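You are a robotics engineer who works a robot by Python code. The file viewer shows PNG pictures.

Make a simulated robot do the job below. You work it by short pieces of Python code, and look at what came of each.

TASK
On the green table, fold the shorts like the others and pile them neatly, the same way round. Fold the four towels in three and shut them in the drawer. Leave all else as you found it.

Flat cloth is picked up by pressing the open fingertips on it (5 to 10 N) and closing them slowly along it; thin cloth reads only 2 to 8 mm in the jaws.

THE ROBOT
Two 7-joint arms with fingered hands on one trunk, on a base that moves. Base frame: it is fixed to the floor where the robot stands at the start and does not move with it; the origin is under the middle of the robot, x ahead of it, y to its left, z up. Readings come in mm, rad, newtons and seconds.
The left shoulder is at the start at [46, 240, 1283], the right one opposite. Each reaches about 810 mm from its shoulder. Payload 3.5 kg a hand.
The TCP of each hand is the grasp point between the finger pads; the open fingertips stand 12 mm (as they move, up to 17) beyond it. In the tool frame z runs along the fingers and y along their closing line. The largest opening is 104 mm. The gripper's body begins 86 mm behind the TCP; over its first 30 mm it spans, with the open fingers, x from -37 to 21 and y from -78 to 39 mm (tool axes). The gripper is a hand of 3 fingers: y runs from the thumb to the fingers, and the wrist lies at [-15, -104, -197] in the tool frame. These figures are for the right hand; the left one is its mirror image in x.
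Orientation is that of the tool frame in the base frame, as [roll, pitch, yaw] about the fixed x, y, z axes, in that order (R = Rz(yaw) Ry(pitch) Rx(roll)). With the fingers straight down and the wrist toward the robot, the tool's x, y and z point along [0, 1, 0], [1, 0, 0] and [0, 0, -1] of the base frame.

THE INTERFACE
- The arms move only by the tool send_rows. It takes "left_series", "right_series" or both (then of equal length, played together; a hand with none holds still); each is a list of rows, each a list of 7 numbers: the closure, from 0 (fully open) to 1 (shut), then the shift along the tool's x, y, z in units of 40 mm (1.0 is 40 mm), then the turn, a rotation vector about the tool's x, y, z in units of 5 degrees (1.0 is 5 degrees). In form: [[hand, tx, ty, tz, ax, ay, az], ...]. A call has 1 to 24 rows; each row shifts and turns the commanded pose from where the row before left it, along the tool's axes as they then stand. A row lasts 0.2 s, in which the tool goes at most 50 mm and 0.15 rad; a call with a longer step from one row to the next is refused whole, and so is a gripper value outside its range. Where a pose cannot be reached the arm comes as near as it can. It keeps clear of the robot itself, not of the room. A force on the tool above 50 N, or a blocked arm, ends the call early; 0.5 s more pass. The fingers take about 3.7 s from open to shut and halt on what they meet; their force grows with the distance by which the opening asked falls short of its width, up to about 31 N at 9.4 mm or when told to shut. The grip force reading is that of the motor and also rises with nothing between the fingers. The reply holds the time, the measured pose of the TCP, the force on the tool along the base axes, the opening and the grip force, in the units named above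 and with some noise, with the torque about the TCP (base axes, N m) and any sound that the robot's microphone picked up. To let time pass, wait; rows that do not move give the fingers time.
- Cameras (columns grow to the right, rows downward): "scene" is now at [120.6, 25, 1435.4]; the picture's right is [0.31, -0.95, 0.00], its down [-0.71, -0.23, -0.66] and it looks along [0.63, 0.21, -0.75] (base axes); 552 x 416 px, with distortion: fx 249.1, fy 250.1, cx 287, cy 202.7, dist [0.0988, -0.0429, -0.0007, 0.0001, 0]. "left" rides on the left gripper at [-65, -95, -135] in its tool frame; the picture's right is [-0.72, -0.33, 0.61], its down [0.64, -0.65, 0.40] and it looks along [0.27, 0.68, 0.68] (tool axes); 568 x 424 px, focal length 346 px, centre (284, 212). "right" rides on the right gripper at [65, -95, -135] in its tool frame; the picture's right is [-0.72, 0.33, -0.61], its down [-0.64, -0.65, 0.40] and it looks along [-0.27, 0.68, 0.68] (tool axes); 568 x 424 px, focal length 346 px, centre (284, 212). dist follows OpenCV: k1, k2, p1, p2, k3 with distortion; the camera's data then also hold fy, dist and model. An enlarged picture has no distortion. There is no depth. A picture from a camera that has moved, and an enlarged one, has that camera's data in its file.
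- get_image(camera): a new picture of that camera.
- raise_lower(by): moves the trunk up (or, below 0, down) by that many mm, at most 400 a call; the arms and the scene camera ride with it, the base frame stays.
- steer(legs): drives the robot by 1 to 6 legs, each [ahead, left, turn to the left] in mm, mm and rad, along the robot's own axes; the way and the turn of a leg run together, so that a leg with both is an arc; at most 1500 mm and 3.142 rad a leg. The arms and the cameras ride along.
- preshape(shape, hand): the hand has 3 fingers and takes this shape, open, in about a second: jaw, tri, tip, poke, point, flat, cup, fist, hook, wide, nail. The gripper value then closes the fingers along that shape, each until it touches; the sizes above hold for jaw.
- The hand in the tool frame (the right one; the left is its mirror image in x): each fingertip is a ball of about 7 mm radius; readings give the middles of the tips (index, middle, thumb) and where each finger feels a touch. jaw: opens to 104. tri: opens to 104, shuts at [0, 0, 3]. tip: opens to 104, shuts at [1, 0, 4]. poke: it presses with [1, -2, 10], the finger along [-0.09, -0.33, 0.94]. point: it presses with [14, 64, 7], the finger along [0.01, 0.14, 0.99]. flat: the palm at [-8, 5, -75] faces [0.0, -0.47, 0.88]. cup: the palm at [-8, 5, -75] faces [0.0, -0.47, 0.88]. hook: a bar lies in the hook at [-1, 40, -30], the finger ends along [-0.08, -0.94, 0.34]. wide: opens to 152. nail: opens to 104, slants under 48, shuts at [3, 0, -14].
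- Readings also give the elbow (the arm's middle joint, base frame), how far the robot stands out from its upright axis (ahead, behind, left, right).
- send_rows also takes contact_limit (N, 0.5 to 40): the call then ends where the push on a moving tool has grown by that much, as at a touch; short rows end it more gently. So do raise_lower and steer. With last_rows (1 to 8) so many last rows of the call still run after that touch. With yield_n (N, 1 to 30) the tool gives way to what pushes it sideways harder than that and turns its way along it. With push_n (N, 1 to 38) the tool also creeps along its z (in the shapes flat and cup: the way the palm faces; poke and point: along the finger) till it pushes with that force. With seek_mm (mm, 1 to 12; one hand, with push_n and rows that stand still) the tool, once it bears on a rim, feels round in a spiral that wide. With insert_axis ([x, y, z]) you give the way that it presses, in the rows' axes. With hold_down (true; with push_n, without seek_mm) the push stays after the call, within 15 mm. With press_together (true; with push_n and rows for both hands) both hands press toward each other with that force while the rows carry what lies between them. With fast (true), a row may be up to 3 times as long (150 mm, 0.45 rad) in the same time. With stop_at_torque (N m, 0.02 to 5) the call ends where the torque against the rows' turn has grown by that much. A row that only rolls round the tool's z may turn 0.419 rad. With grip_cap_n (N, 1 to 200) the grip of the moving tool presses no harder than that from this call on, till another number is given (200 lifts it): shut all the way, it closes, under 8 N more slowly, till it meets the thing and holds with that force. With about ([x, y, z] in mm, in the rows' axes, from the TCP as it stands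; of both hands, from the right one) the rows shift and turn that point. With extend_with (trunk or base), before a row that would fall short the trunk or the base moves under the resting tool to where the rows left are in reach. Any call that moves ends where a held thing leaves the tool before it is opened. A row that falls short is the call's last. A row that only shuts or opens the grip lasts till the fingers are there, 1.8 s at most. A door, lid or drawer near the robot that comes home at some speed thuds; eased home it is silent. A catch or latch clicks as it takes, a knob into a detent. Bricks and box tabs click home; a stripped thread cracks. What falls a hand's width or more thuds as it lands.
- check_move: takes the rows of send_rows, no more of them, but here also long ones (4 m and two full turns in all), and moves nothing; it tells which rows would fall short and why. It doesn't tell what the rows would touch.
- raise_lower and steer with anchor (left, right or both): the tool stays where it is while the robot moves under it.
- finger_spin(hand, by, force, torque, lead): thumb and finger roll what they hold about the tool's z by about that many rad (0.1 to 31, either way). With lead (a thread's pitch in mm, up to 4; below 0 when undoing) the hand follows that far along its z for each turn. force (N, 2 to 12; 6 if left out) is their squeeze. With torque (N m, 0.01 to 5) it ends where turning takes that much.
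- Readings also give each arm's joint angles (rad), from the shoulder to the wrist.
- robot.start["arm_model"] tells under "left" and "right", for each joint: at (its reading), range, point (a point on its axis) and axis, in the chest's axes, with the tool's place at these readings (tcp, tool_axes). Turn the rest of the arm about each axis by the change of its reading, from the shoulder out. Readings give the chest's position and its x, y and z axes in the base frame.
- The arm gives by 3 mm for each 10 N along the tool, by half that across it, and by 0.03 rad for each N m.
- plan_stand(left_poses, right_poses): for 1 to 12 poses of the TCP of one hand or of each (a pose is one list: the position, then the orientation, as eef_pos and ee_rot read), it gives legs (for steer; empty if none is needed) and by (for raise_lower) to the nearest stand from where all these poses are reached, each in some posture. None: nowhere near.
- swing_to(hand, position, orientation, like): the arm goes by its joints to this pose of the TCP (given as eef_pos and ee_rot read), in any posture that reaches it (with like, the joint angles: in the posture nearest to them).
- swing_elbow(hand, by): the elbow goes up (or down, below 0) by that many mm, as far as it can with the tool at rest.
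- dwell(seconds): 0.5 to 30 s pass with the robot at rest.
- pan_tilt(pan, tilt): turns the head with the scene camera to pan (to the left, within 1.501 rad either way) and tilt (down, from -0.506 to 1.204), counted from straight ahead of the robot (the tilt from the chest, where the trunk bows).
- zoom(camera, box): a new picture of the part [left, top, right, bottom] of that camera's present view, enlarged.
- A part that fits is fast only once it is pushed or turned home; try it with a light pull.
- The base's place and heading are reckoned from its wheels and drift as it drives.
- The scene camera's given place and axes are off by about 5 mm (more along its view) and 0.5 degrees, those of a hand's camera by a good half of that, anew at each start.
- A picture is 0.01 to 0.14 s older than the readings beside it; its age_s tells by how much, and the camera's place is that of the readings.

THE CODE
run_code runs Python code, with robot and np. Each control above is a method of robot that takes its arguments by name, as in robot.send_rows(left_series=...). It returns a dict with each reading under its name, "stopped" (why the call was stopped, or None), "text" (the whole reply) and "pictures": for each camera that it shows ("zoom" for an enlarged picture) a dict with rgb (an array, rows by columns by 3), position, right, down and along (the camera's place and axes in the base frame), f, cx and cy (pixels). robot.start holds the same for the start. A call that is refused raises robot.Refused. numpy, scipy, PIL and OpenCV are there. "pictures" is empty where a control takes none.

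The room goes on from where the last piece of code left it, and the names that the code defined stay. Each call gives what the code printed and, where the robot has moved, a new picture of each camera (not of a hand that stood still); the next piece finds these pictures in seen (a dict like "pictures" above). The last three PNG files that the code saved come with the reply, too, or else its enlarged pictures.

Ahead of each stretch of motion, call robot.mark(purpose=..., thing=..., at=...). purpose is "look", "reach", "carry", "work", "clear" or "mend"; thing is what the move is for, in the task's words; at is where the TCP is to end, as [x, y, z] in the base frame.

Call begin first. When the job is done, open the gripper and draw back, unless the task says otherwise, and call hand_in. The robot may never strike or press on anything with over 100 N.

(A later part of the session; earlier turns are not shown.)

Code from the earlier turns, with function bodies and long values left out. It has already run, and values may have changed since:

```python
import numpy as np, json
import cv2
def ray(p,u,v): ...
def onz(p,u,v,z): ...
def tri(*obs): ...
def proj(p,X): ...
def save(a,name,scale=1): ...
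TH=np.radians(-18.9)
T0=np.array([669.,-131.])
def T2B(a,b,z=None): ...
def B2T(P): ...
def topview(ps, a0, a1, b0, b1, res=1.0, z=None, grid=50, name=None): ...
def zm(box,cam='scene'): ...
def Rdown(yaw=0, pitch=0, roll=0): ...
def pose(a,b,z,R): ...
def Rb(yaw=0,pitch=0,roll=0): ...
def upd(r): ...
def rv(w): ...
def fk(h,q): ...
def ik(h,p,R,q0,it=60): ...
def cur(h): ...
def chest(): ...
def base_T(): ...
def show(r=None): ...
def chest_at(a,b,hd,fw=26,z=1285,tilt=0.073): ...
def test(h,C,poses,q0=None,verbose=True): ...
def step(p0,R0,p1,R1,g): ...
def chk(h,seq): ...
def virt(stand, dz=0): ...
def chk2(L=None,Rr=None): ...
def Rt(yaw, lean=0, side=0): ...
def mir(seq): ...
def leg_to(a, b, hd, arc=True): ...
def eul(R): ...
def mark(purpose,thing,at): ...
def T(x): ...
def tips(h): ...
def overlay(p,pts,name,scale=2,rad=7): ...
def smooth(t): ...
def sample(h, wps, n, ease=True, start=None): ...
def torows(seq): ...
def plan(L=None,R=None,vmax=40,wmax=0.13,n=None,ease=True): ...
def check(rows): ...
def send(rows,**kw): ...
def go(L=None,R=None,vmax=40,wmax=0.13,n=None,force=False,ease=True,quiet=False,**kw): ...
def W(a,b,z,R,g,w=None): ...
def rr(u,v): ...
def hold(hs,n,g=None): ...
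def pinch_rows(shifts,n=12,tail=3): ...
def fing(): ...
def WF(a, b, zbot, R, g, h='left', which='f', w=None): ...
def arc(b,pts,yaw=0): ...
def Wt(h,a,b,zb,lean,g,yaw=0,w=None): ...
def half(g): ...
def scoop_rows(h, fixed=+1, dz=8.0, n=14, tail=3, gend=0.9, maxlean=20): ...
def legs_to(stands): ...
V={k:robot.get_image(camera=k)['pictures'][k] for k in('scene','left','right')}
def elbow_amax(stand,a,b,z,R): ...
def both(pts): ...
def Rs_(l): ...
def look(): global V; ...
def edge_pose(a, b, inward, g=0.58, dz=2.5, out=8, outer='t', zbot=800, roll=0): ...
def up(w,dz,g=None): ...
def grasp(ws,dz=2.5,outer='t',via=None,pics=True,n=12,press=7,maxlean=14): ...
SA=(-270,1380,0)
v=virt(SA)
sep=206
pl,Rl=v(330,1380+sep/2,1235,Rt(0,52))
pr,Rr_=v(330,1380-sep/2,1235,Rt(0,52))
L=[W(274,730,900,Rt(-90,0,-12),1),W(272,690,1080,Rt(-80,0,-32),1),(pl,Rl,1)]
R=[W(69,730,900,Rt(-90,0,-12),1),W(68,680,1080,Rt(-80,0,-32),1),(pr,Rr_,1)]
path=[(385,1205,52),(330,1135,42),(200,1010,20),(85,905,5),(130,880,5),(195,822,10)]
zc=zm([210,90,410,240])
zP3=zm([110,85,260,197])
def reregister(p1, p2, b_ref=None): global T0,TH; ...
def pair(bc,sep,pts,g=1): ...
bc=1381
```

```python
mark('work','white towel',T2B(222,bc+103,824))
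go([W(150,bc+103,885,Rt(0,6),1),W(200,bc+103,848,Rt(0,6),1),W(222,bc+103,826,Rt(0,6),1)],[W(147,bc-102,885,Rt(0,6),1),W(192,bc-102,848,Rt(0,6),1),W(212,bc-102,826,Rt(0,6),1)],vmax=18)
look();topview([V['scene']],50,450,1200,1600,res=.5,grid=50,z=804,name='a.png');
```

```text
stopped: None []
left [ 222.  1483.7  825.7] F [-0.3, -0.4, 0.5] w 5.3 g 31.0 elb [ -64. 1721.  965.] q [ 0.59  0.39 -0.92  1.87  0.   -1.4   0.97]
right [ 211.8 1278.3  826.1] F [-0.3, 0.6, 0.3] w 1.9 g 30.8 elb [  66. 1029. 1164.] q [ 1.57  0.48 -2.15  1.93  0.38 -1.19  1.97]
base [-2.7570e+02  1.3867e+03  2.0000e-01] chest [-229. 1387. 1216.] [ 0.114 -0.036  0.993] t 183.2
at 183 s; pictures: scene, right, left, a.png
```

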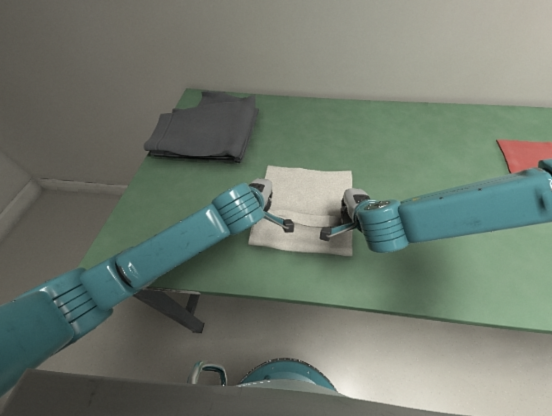

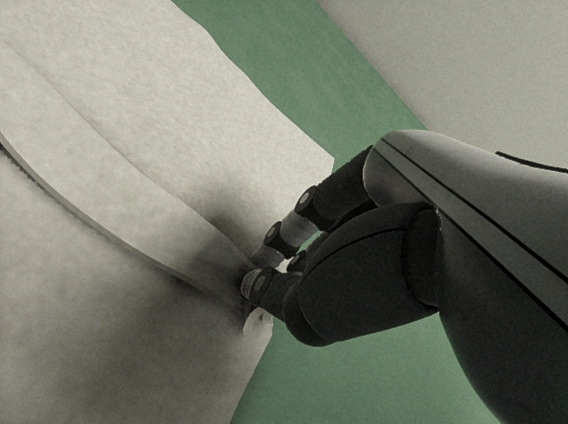

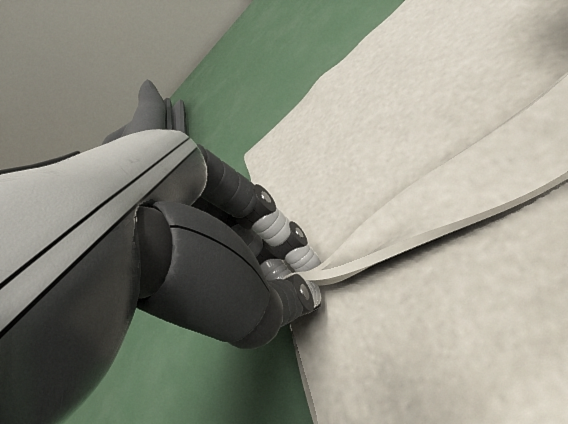

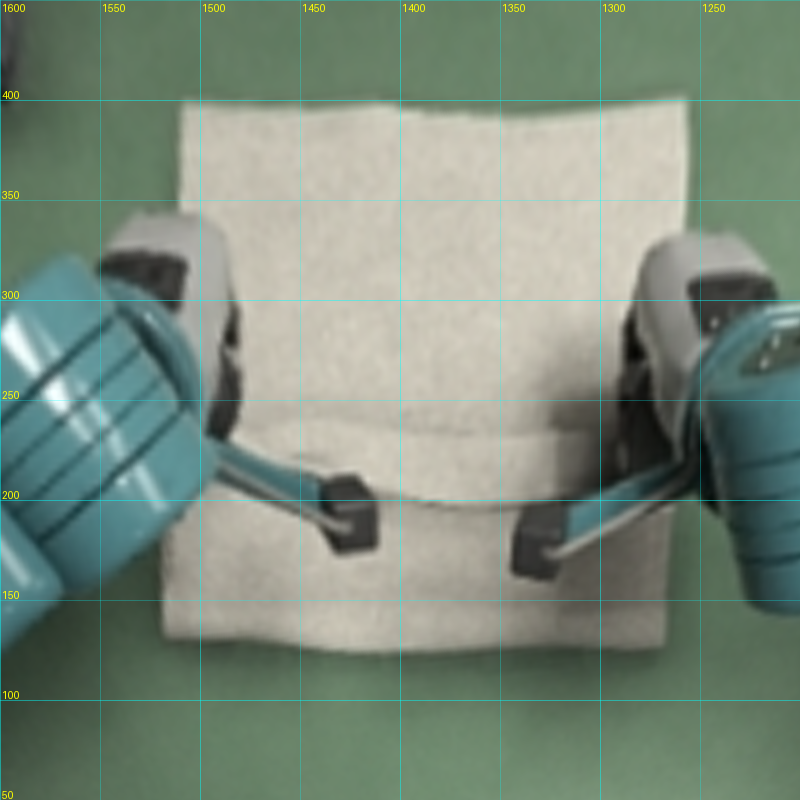

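```python
L=[Wt('left',214,bc+103,811,10,.58,w=3),Wt('left',245,bc+95,810,12,.58,w=1.3),Wt('left',285,bc+90,813,12,.58,w=1.5),W(360,bc+103,880,Rt(0,5),.58,2)]
R=[Wt('right',204,bc-102,812,10,.58,w=3),Wt('right',240,bc-94,810,12,.58,w=1.3),Wt('right',285,bc-88,813,12,.58,w=1.5),W(360,bc-102,880,Rt(0,5),.58,2)]
mark('work','white towel',L[-1][0])
go(L,R,n=20,ease=False)
look();topview([V['scene']],50,450,1200,1600,res=.5,grid=50,z=804,name='a.png')
topview([V['left']],250,450,1350,1600,res=.5,grid=50,z=804,name='b.png');topview([V['right']],250,450,1200,1450,res=.5,grid=50,z=804,name='c.png');
```

```text
stopped: None []
left [ 359.2 1484.6  881. ] F [-0.7, 0.3, 0.0] w 40.3 g 0.1 elb [  23. 1674. 1024.] q [ 0.94  0.22 -0.84  1.36  0.23 -1.26  0.77]
right [ 360.  1279.6  880.8] F [0.0, 0.0, -0.8] w 43.3 g 0.1 elb [  86. 1073. 1203.] q [ 1.71  0.33 -2.11  1.38  0.82 -0.83  1.56]
base [-2.7570e+02  1.3867e+03  2.0000e-01] chest [-229. 1387. 1215.] [ 0.114 -0.037  0.993] t 187.7
at 188 s; pictures: scene, right, left, a.png, b.png, c.png
```

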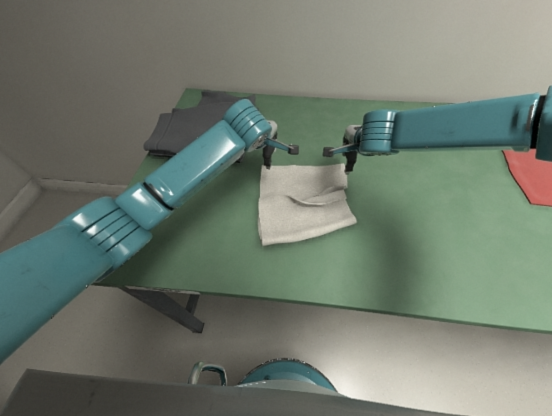

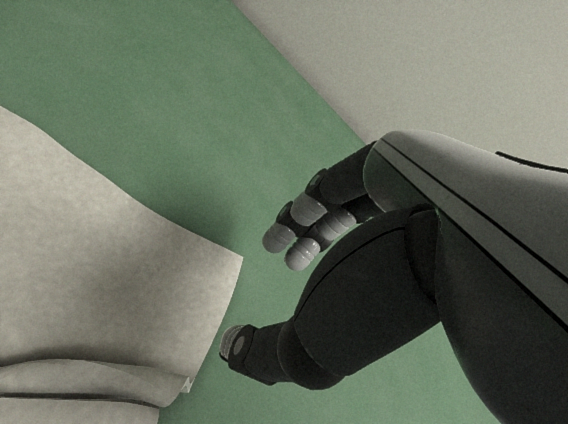

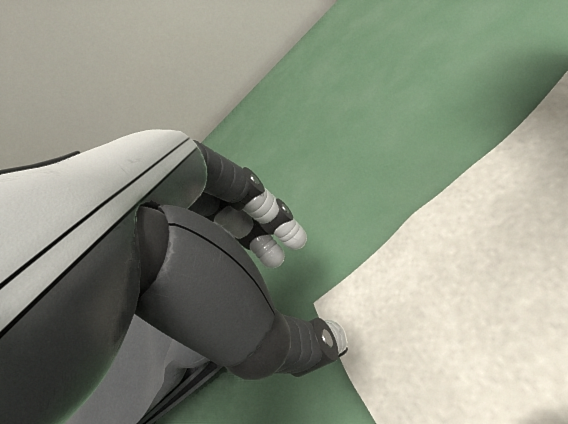

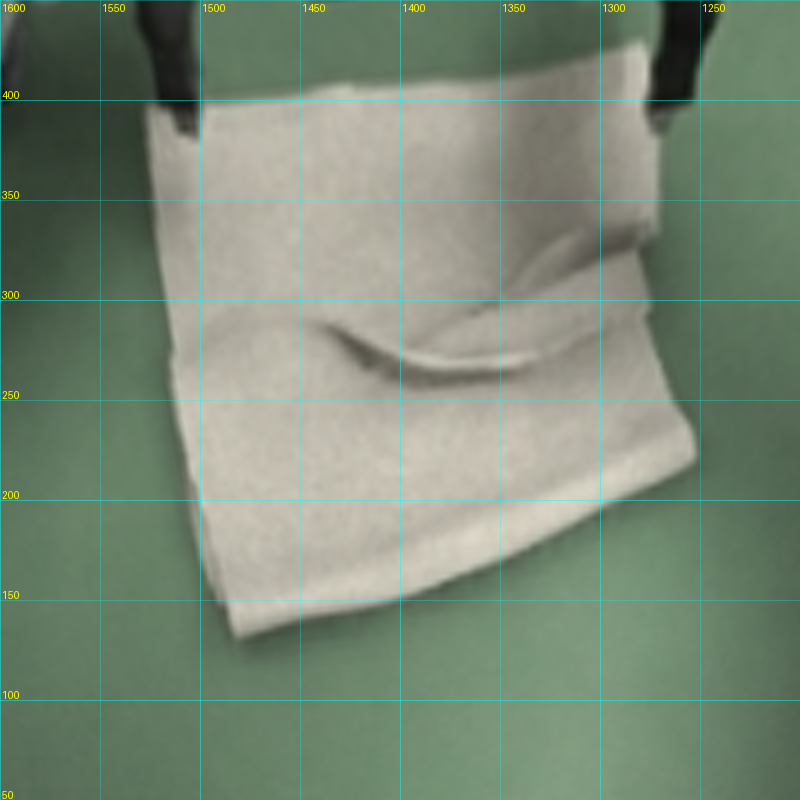

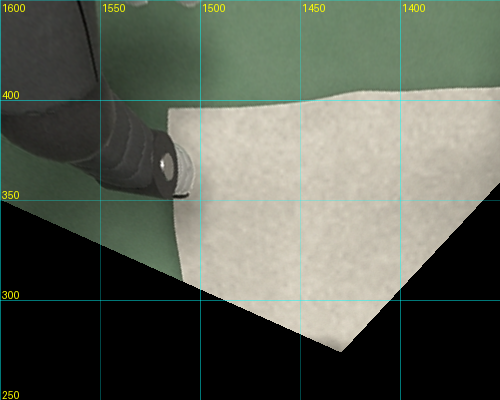

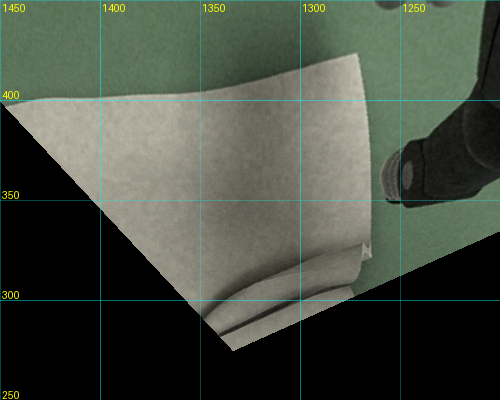

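```python
zc=zm([240,140,380,255]);save(zc['rgb'],'a.png',2)
```

```text
at 188 s; pictures: a.png
```

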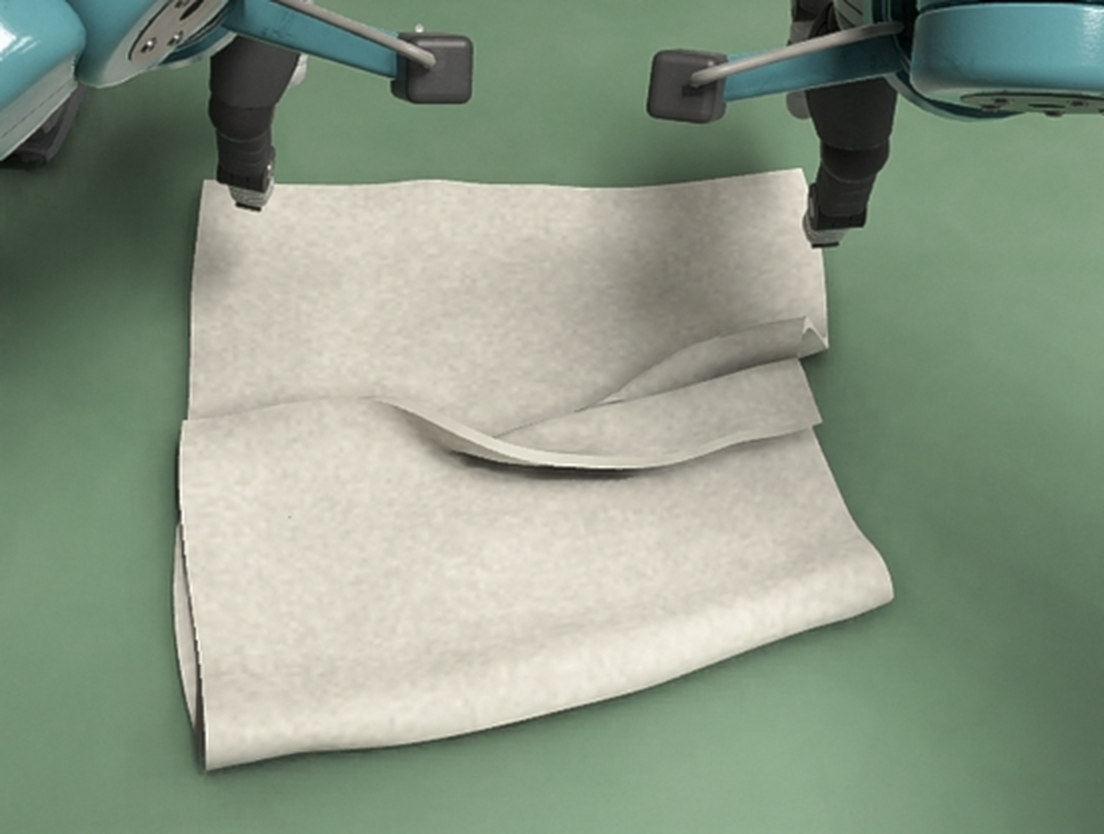

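```python
ws={'left':edge_pose(396,1494,180,g=.66,outer='f',dz=2),'right':edge_pose(417,1294,187,g=.66,outer='f',dz=2)}
print([B2T(w[0]) for w in ws.values()])
t=check(plan([up(ws['left'],45),ws['left']],[up(ws['right'],45),ws['right']]));print(t)
mark('mend','white towel',ws['left'][0])
if 'every' not in t: show(robot.steer(legs=[[35,0,0]]))
grasp(ws,dz=2,outer='f')
```

```text
[array([ 378.45630022, 1494.        ,  813.49772456]), array([ 399.5870683 , 1291.86196083,  813.49772456])]
every row is in reach
left_fingertips: [[-6.0, 24.4, 4.4], [10.9, 25.0, 4.4], [0.3, -25.5, 3.3]]
right_fingertips: [[5.7, 24.3, 3.1], [-10.7, 23.7, 4.0], [0.3, -25.8, 2.9]]
stopped: None ['left_touch: [[-3.1, 10.7, 12.1], -, -]']
left [ 366.6 1494.1  812.6] F [0.7, 0.2, 7.0] w 4.6 g 30.6 elb [  32. 1644. 1031.] q [ 0.98  0.12 -0.82  0.99  0.32 -1.12  0.65]
right [ 387.  1290.2  814.8] F [0.3, -1.8, 6.8] w 4.2 g 31.1 elb [  86. 1132. 1141.] q [ 1.49  0.13 -2.02  0.8   1.3  -0.64  0.86]
base [-2.7560e+02  1.3868e+03  2.0000e-01] chest [-230. 1387. 1215.] [ 0.114 -0.036  0.993] t 193.8
at 194 s; pictures: scene, right, left, b.png, c.png
```

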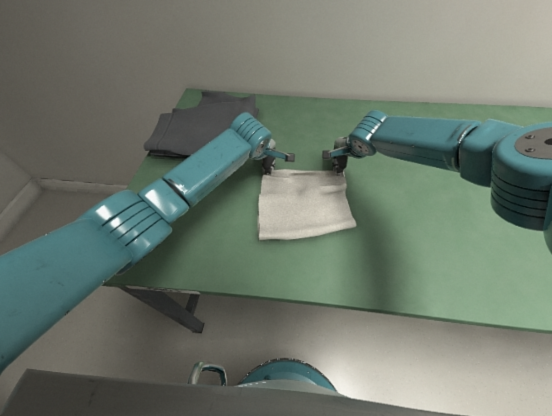

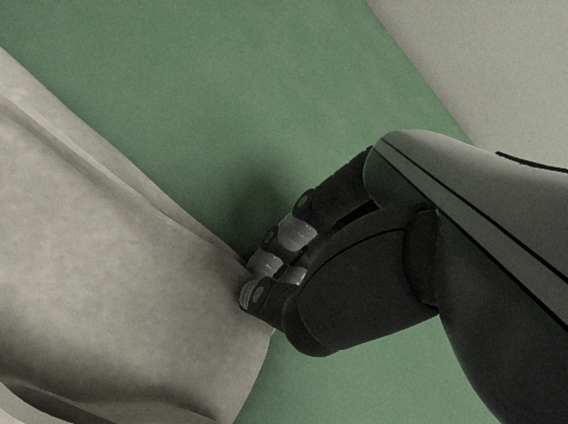

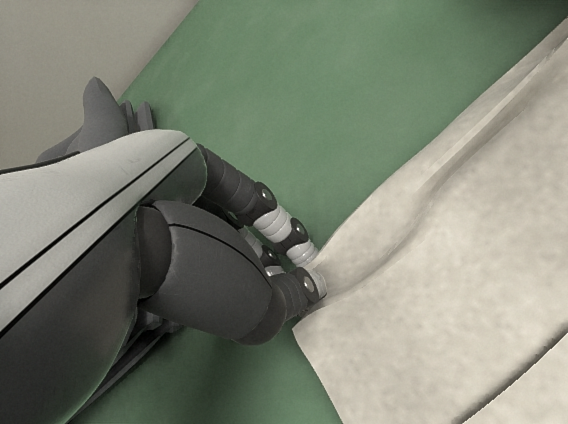

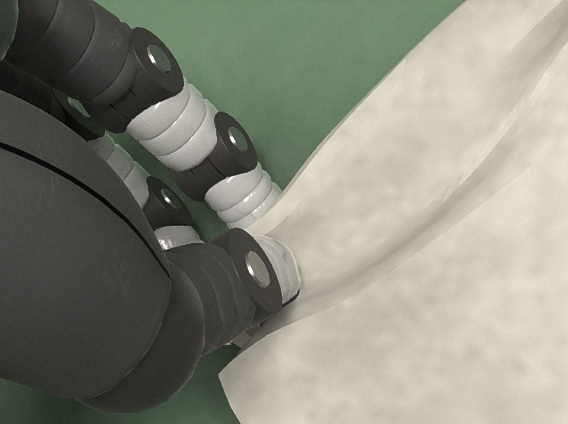

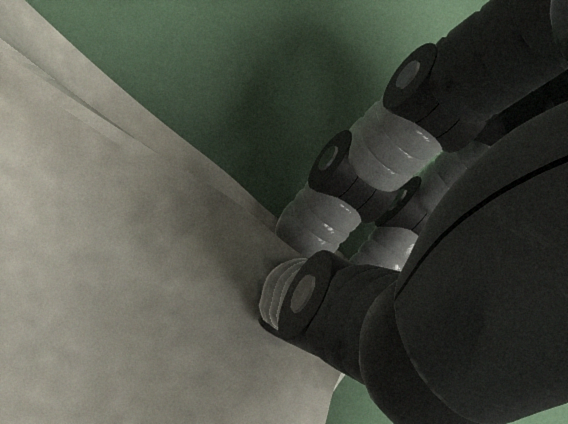

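```python
bc=1388
mark('mend','white towel',T2B(350,bc+102,1232))
go(*pair(bc,203,[(340,880,0),(300,1030,18),(350,1236,50)]),vmax=28)
zc=zm([200,10,440,190]);save(zc['rgb'],'a.png',2)
```

```text
stopped: None []
left [ 352.5 1489.8 1232. ] F [0.7, -0.2, 0.3] w 0.8 g 31.2 elb [  59. 1705. 1099.] q [ 1.22  0.32 -0.76  1.96 -0.07 -1.44  0.81]
right [ 351.6 1286.9 1232.3] F [1.0, 2.4, -1.9] w 1.1 g 30.7 elb [  34. 1017. 1339.] q [ 2.2   0.53 -1.95  1.96  0.36 -1.3   1.82]
base [-2.7570e+02  1.3867e+03  2.0000e-01] chest [-229. 1388. 1217.] [ 0.113 -0.036  0.993] t 198.6
at 199 s; pictures: scene, right, left, a.png
```

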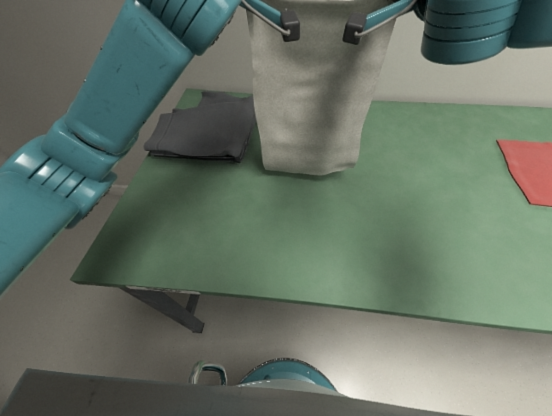

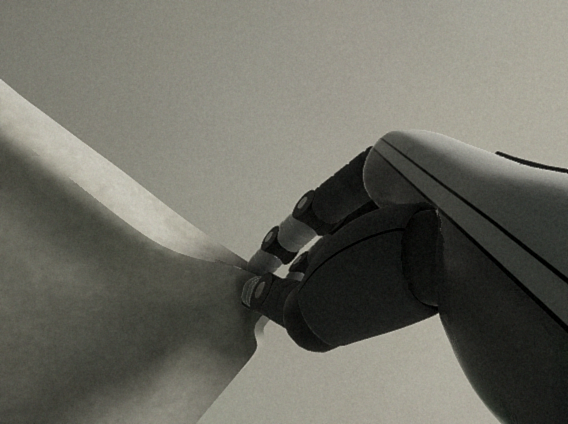

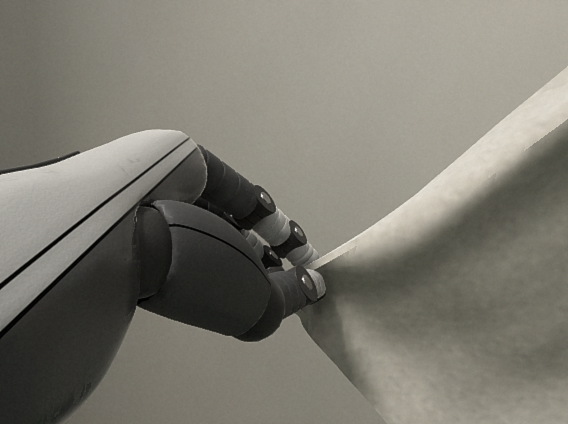

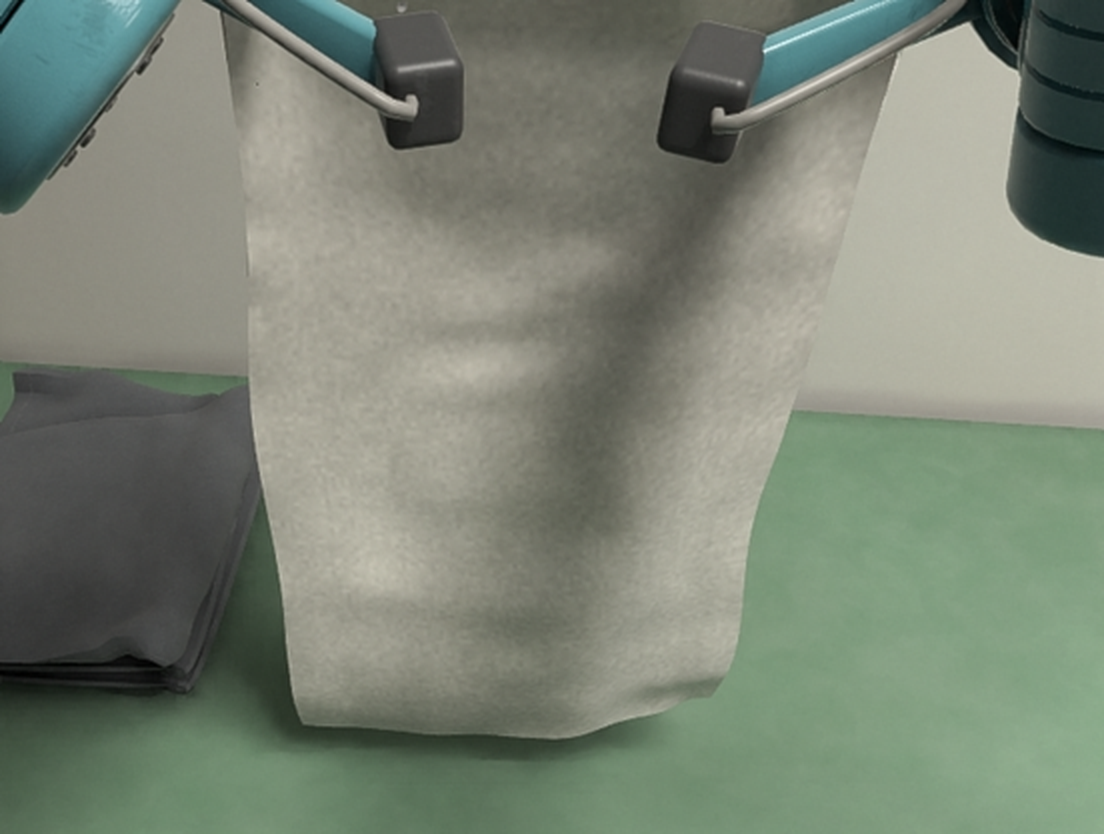

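```python
mark('work','white towel',T2B(95,bc+102,940))
go(*pair(bc,204,[(335,1208,48),(210,1068,26),(98,942,8)]),vmax=26,quiet=True)
look();topview([V['scene']],50,450,1200,1600,res=.5,grid=50,z=804,name='a.png')
def towel_mask(p,kind):
    hsv=cv2.cvtColor(p,cv2.COLOR_RGB2HSV);H,S_,V_=[hsv[...,i].astype(int) for i in range(3)]
    return {'white':(S_<45)&(V_>120),'red':((H<8)|(H>170))&(S_>70),'yellow':(H>15)&(H<35)&(S_>100),'blue':(H>100)&(H<125)&(S_>70)}[kind]
def far_edge(kind,bc):
    im=topview([V['scene']],200,520,bc-60,bc+60,res=1,grid=0,z=804);m=towel_mask(im,kind)
    return [520-int(np.argmax(m[:,i])) for i in (5,60,115)]
print(far_edge('white',bc))
```

```text
[346, 349, 343]
at 204 s; pictures: scene, right, left, a.png
```

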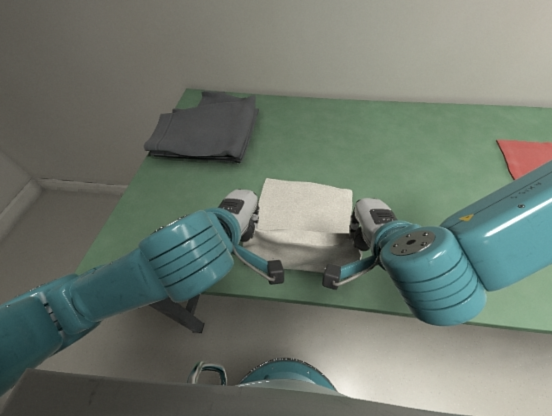

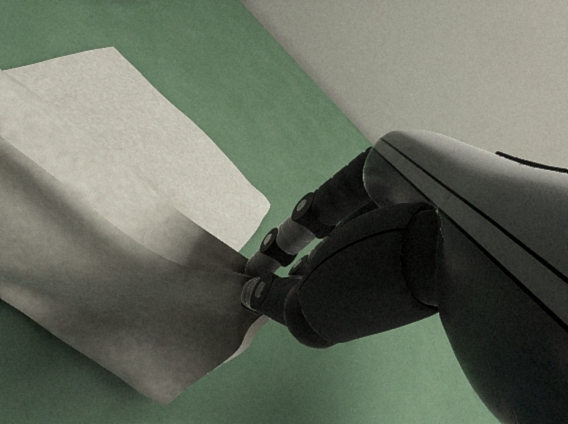

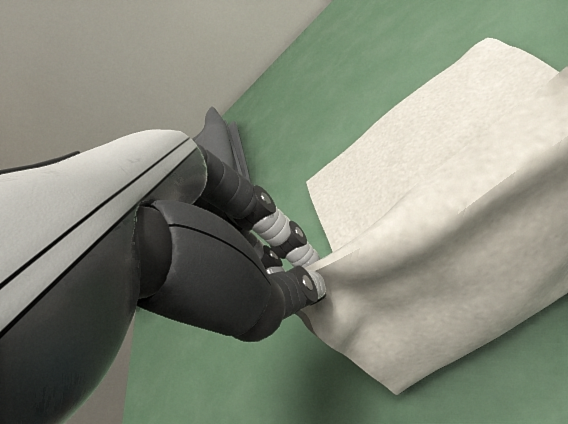

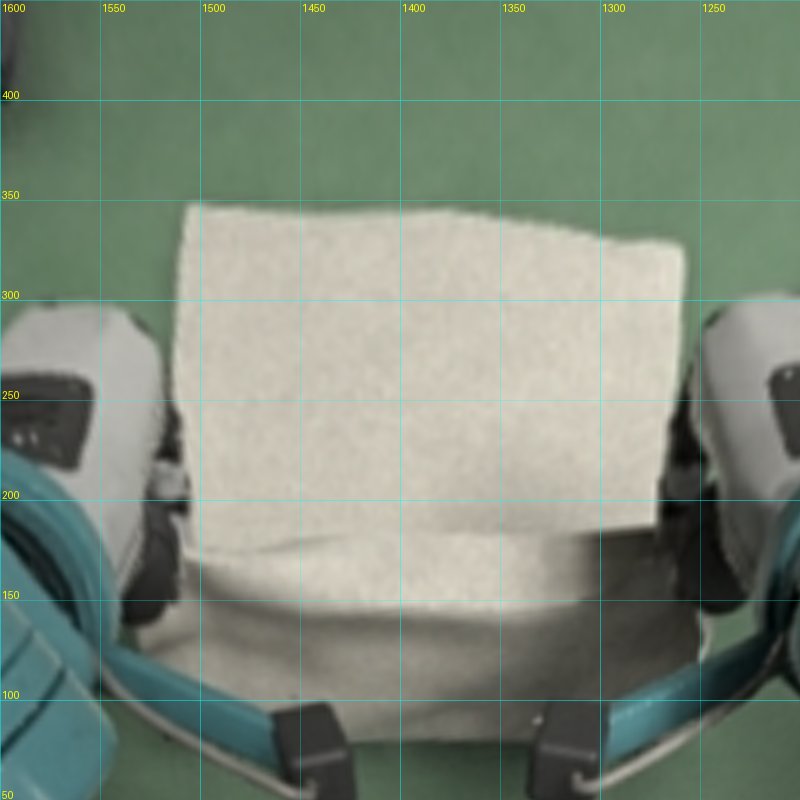

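```python
save(zm([160,110,320,260],'right')['rgb'],'a.png',1.5);save(zm([300,170,370,222])['rgb'],'b.png',1.5)
topview([V['right']],200,400,1220,1550,res=.4,grid=50,z=804,name='c.png');
```

```text
at 204 s; pictures: a.png, b.png, c.png
```

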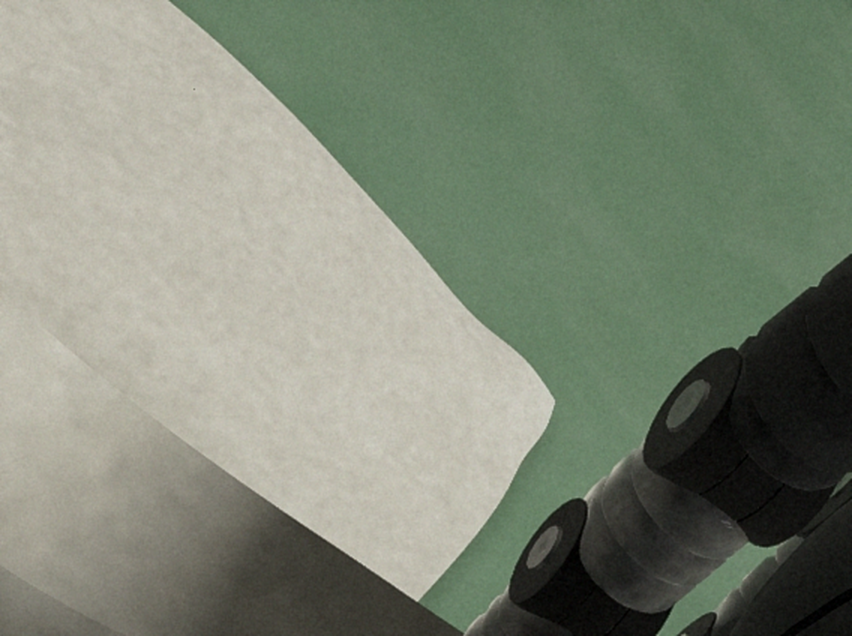

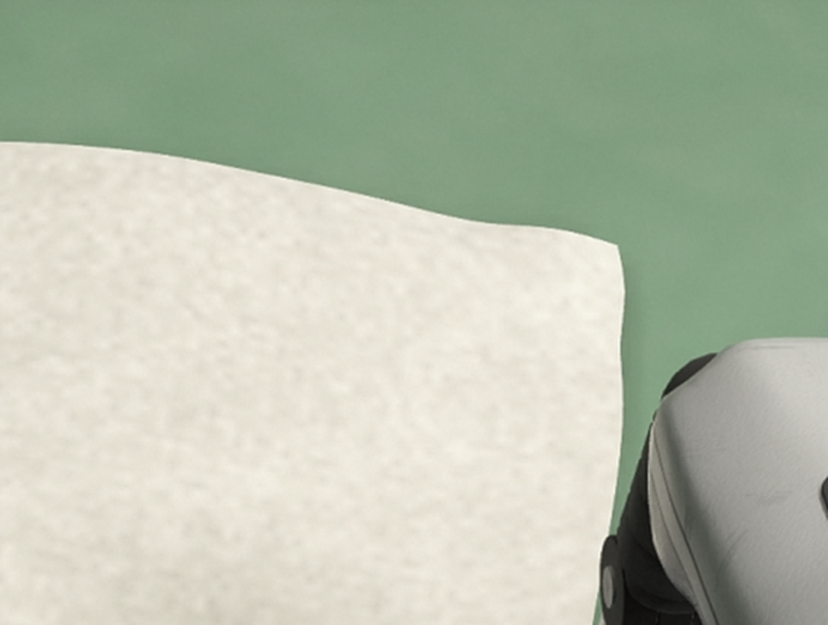

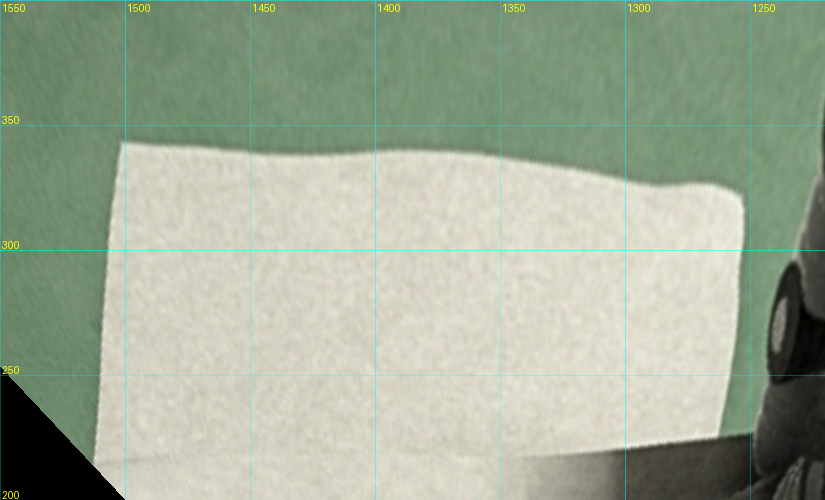

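```python
mark('work','white towel',T2B(186,bc+102,826))
go([W(85,bc+102,905,Rt(0,0),1),W(135,bc+102,868,Rt(0,0),1),W(190,bc+101,826,Rt(0,0),1)],[W(80,bc-102,905,Rt(0,0),1),W(126,bc-102,868,Rt(0,0),1),W(178,bc-103,826,Rt(0,0),1)],vmax=18,quiet=True)
mark('clear','white towel',T2B(300,bc+102,880))
go([W(198,bc+101,830,Rt(0,0),.66,3),W(215,bc+101,860,Rt(0,0),.66,1),W(300,bc+96,885,Rt(0,0),.62,2)],[W(186,bc-103,830,Rt(0,0),.66,3),W(203,bc-103,860,Rt(0,0),.66,1),W(290,bc-110,885,Rt(0,0),.62,2)],n=13,ease=False)
look();topview([V['scene']],0,400,1200,1600,res=.5,grid=50,z=804,name='a.png');save(zm([230,160,390,290])['rgb'],'b.png',1.5)
```

```text
Traceback (most recent call last):
  File "code70", line 3, in <module>
    go([W(85,bc+102,905,Rt(0,0),1),W(135,bc+102,868,Rt(0,0),1),W(190,bc+101,826,Rt(0,0),1)],[W(80,bc-102,905,Rt(0,0),1),W(126,bc-102,868,Rt(0,0),1),W(178,bc-103,826,Rt(0,0),1)],vmax=18,quiet=True)
    ~~^^^^^^^^^^^^^^^^^^^^^^^^^^^^^^^^^^^^^^^^^^^^^^^^^^^^^^^^^^^^^^^^^^^^^^^^^^^^^^^^^^^^^^^^^^^^^^^^^^^^^^^^^^^^^^^^^^^^^^^^^^^^^^^^^^^^^^^^^^^^^^^^^^^^^^^^^^^^^^^^^^^^^^^^^^^^^^^^^^^^^^^^^^^^^^
  File "code18", line 43, in go
    if 'every row is in reach' not in t and not force: raise RuntimeError(t)
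                                                       ^^^^^^^^^^^^^^^^^^^^^
RuntimeError: right hand would fall short: row 1 (row 1: joint 4 at its end (1 is at the shoulder); short by 9.0 mm and 0.017 rad; another posture of the arm reaches the last pose; with extend_with the robot looks for a place from which the rows are in reach)
at 204 s; pictures: scene
```

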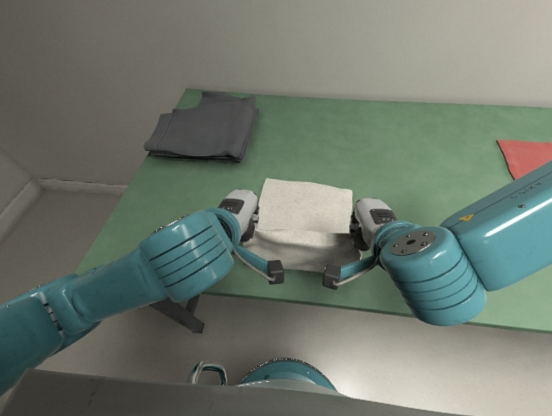

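```python
show()
mark('work','white towel',T2B(186,bc+102,826))
go([W(104,bc+102,900,Rt(0,0),1),W(135,bc+102,864,Rt(0,0),1),W(190,bc+101,826,Rt(0,0),1)],[W(100,bc-102,896,Rt(0,0),1),W(126,bc-102,862,Rt(0,0),1),W(178,bc-103,826,Rt(0,0),1)],vmax=18,quiet=True,force=True)
mark('clear','white towel',T2B(300,bc+102,880))
go([W(198,bc+101,830,Rt(0,0),.66,3),W(215,bc+101,860,Rt(0,0),.66,1),W(300,bc+96,885,Rt(0,0),.62,2)],[W(186,bc-103,830,Rt(0,0),.66,3),W(203,bc-103,860,Rt(0,0),.66,1),W(290,bc-110,885,Rt(0,0),.62,2)],n=13,ease=False)
look();topview([V['scene']],0,400,1200,1600,res=.5,grid=50,z=804,name='a.png');save(zm([230,160,390,290])['rgb'],'b.png',1.5)
```

```text
left [  98.6 1487.4  941.1] F [-0.2, 0.0, 0.4] w 0.8 g 30.7 elb [ -73. 1731.  965.] q [ 0.56  0.43 -0.98  2.51 -0.06 -1.97  1.02]
right [  99.8 1286.   940.4] F [0.4, 0.3, 0.1] w 0.0 g 31.2 elb [  71. 1034. 1229.] q [ 1.79  0.47 -2.1   2.51  0.56 -1.64  2.17]
base [-2.7570e+02  1.3867e+03  2.0000e-01] chest [-229. 1387. 1217.] [ 0.113 -0.036  0.993] t 203.8
stopped: None []
left [ 299.7 1483.6  885.4] F [-0.2, -0.4, 0.0] w 37.2 g 0.1 elb [   5. 1689. 1008.] q [ 0.86  0.27 -0.82  1.6   0.26 -1.47  0.79]
right [ 289.9 1277.6  885.8] F [-0.1, 0.0, 0.1] w 39.1 g 0.0 elb [  76. 1044. 1220.] q [ 1.77  0.43 -2.12  1.68  0.83 -0.96  1.64]
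base [-2.7570e+02  1.3867e+03  2.0000e-01] chest [-229. 1387. 1215.] [ 0.114 -0.036  0.993] t 210.0
at 210 s; pictures: scene, right, left, a.png, b.png
```

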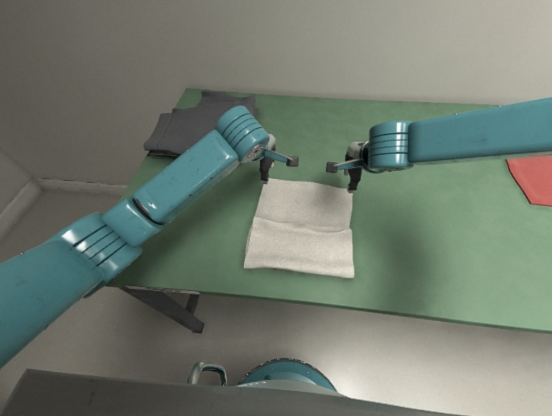

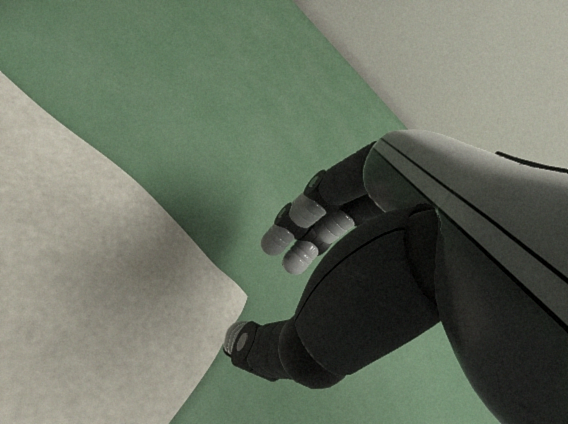

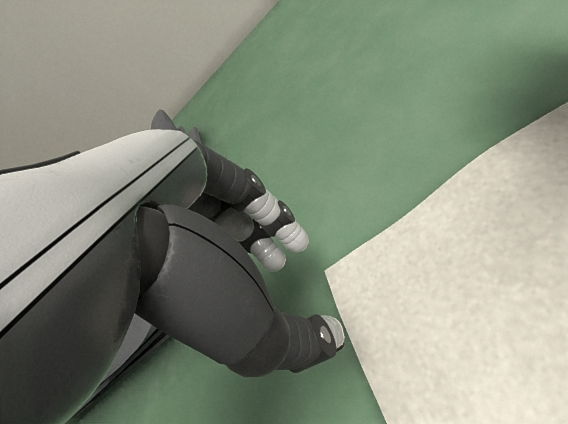

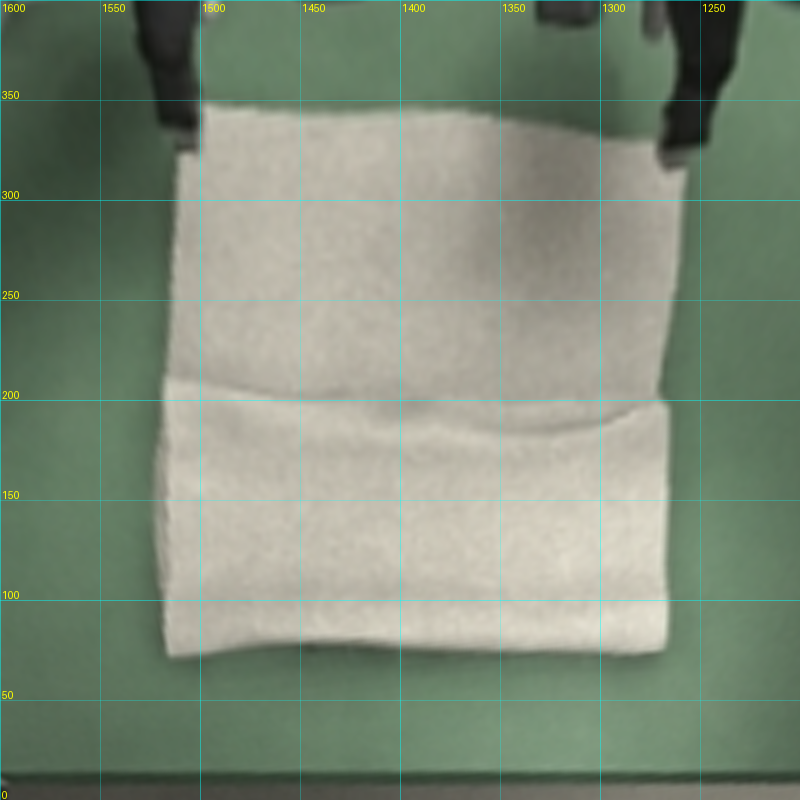

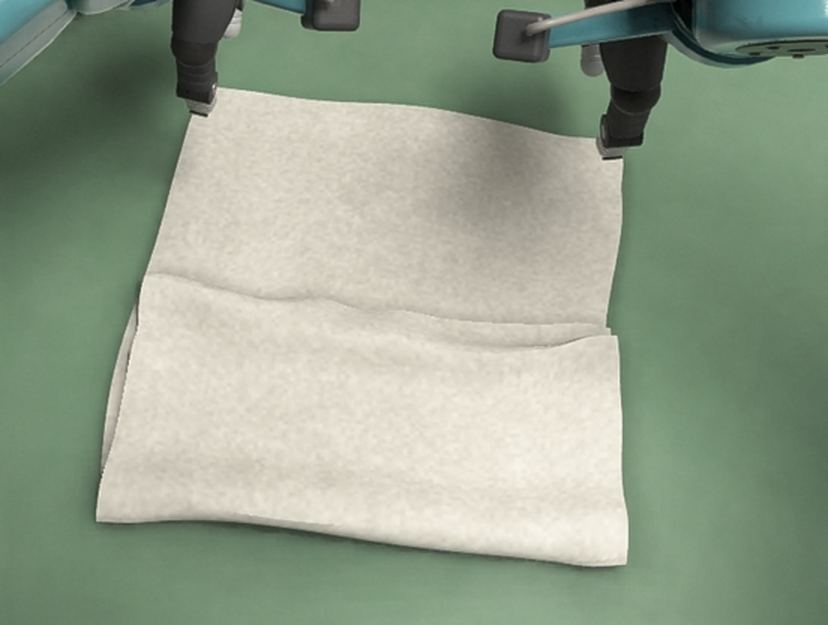

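```python
save(zm([300,205,370,257])['rgb'],'a.png',2)
print(B2T(onz(V['left'],325,270,804)),B2T(onz(V['right'],247,296,804)),B2T(onz(V['right'],215,270,804)))
```

```text
[ 345.83059385 1495.28223312  804.        ] [ 320.1676781 1253.0811386  804.       ] [ 321.1559823 1284.2678624  804.       ]
at 210 s; pictures: a.png
```

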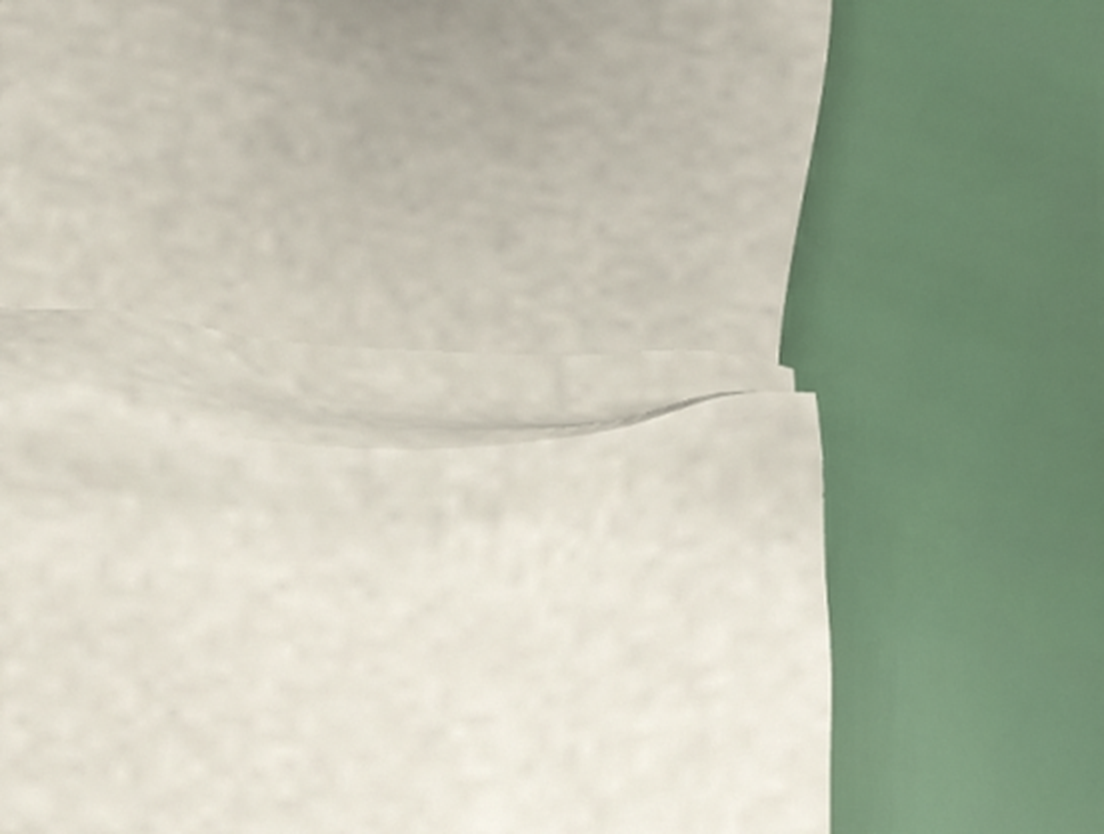

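```python
ws={'left':edge_pose(344,1476,180,g=.62,outer='f',dz=2),'right':edge_pose(321,1276,177,g=.62,outer='f',dz=2)}
mark('reach','white towel',ws['left'][0])
grasp(ws,dz=2,outer='f')
```

```text
left_fingertips: [[-6.2, 27.4, 4.4], [10.8, 26.6, 3.9], [1.4, -27.6, 2.5]]
left_touch: [[-8.8, 27.6, 12.2], -, -]
right_fingertips: [[6.5, 26.1, 4.7], [-10.9, 25.9, 4.9], [0.0, -26.8, 2.7]]
stopped: None ['left_touch: [[-10.3, 8.7, 11.5], -, -]']
left [ 309.8 1475.3  811.8] F [-1.7, -1.5, 7.7] w 5.3 g 30.9 elb [   2. 1665. 1000.] q [ 0.84  0.2  -0.85  1.33  0.25 -1.28  0.77]
right [ 287.3 1278.1  813.6] F [1.4, 0.7, 4.1] w 0.8 g 30.8 elb [  81. 1068. 1176.] q [ 1.61  0.34 -2.14  1.48  0.83 -0.89  1.66]
base [-2.7570e+02  1.3867e+03  2.0000e-01] chest [-230. 1387. 1216.] [ 0.113 -0.036  0.993] t 216.1
at 216 s; pictures: scene, right, left, b.png, c.png
```

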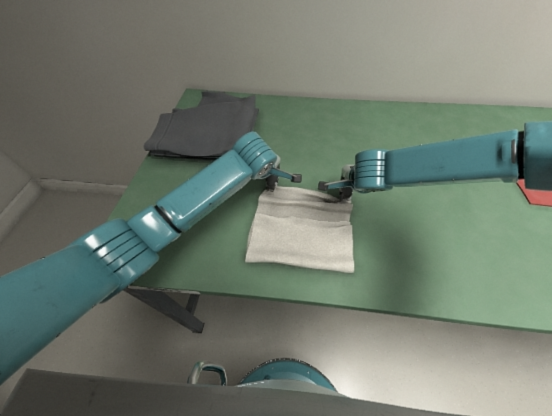

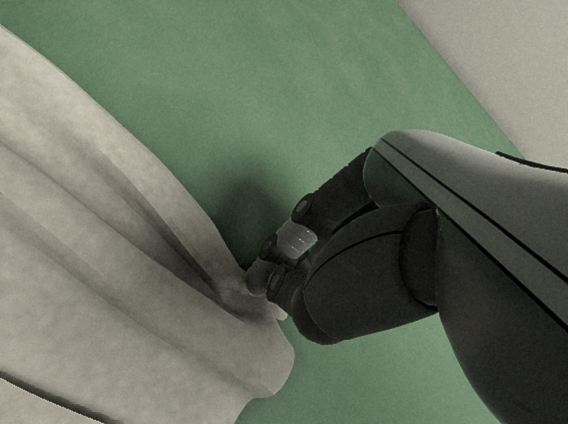

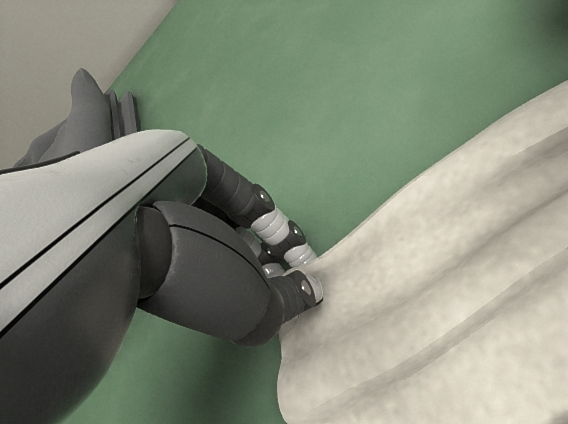

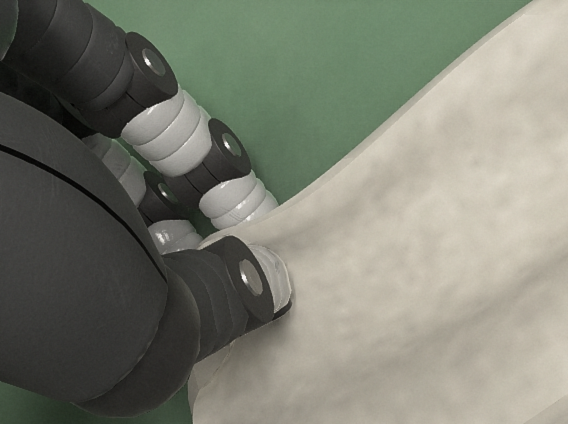

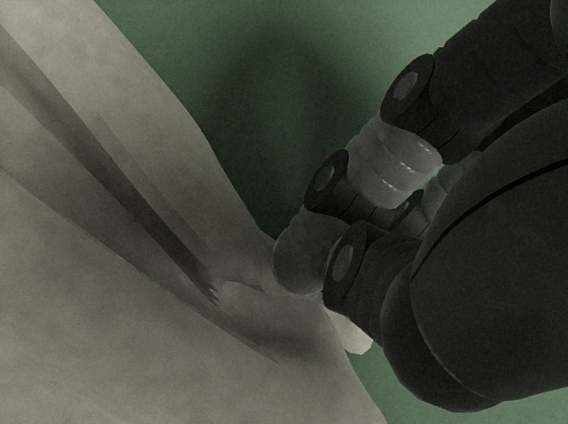

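```python
fing()
mark('work','white towel',T2B(285,1475,862))
go([W(290,1475,862,Rt(0,-4),1)],[W(275,1278,862,Rt(0,-4),1)],vmax=14);fing()
save(zm([130,170,370,350],'right')['rgb'],'c.png');save(zm([230,150,390,290])['rgb'],'b.png',1.5)
```

```text
left_fingertips: [[-6.0, 9.1, 2.9], [11.3, 6.9, 2.1], [-1.0, -4.4, 1.0]]
left_touch: [[-10.3, 8.7, 11.5], -, -]
right_fingertips: [[5.7, -0.2, 1.2], [-13.4, 4.1, 1.9], [-3.1, 4.8, -2.7]]
stopped: stopped in row 3 (right hand): the held thing left the tool; the commanded pose is now the measured one []
left [ 298.2 1477.1  836.7] F [-0.3, -0.1, -0.5] w 3.0 g 31.0 elb [1.000e+00 1.674e+03 1.000e+03] q [ 0.83  0.22 -0.83  1.45  0.26 -1.39  0.77]
right [ 279.8 1277.8  839.4] F [-0.2, -0.6, -0.5] w 0.8 g 31.4 elb [  79. 1055. 1193.] q [ 1.67  0.39 -2.13  1.58  0.84 -0.93  1.64]
base [-2.7570e+02  1.3867e+03  2.0000e-01] chest [-229. 1388. 1216.] [ 0.114 -0.036  0.993] t 217.0
left_fingertips: [[-6.2, 9.0, 3.1], [10.9, 8.2, 3.4], [-2.5, -4.0, 0.9]]
right_fingertips: [[5.7, -0.2, 1.2], [-12.9, 5.0, 1.6], [-3.5, 6.0, -1.9]]
at 217 s; pictures: scene, right, left, c.png, b.png
```

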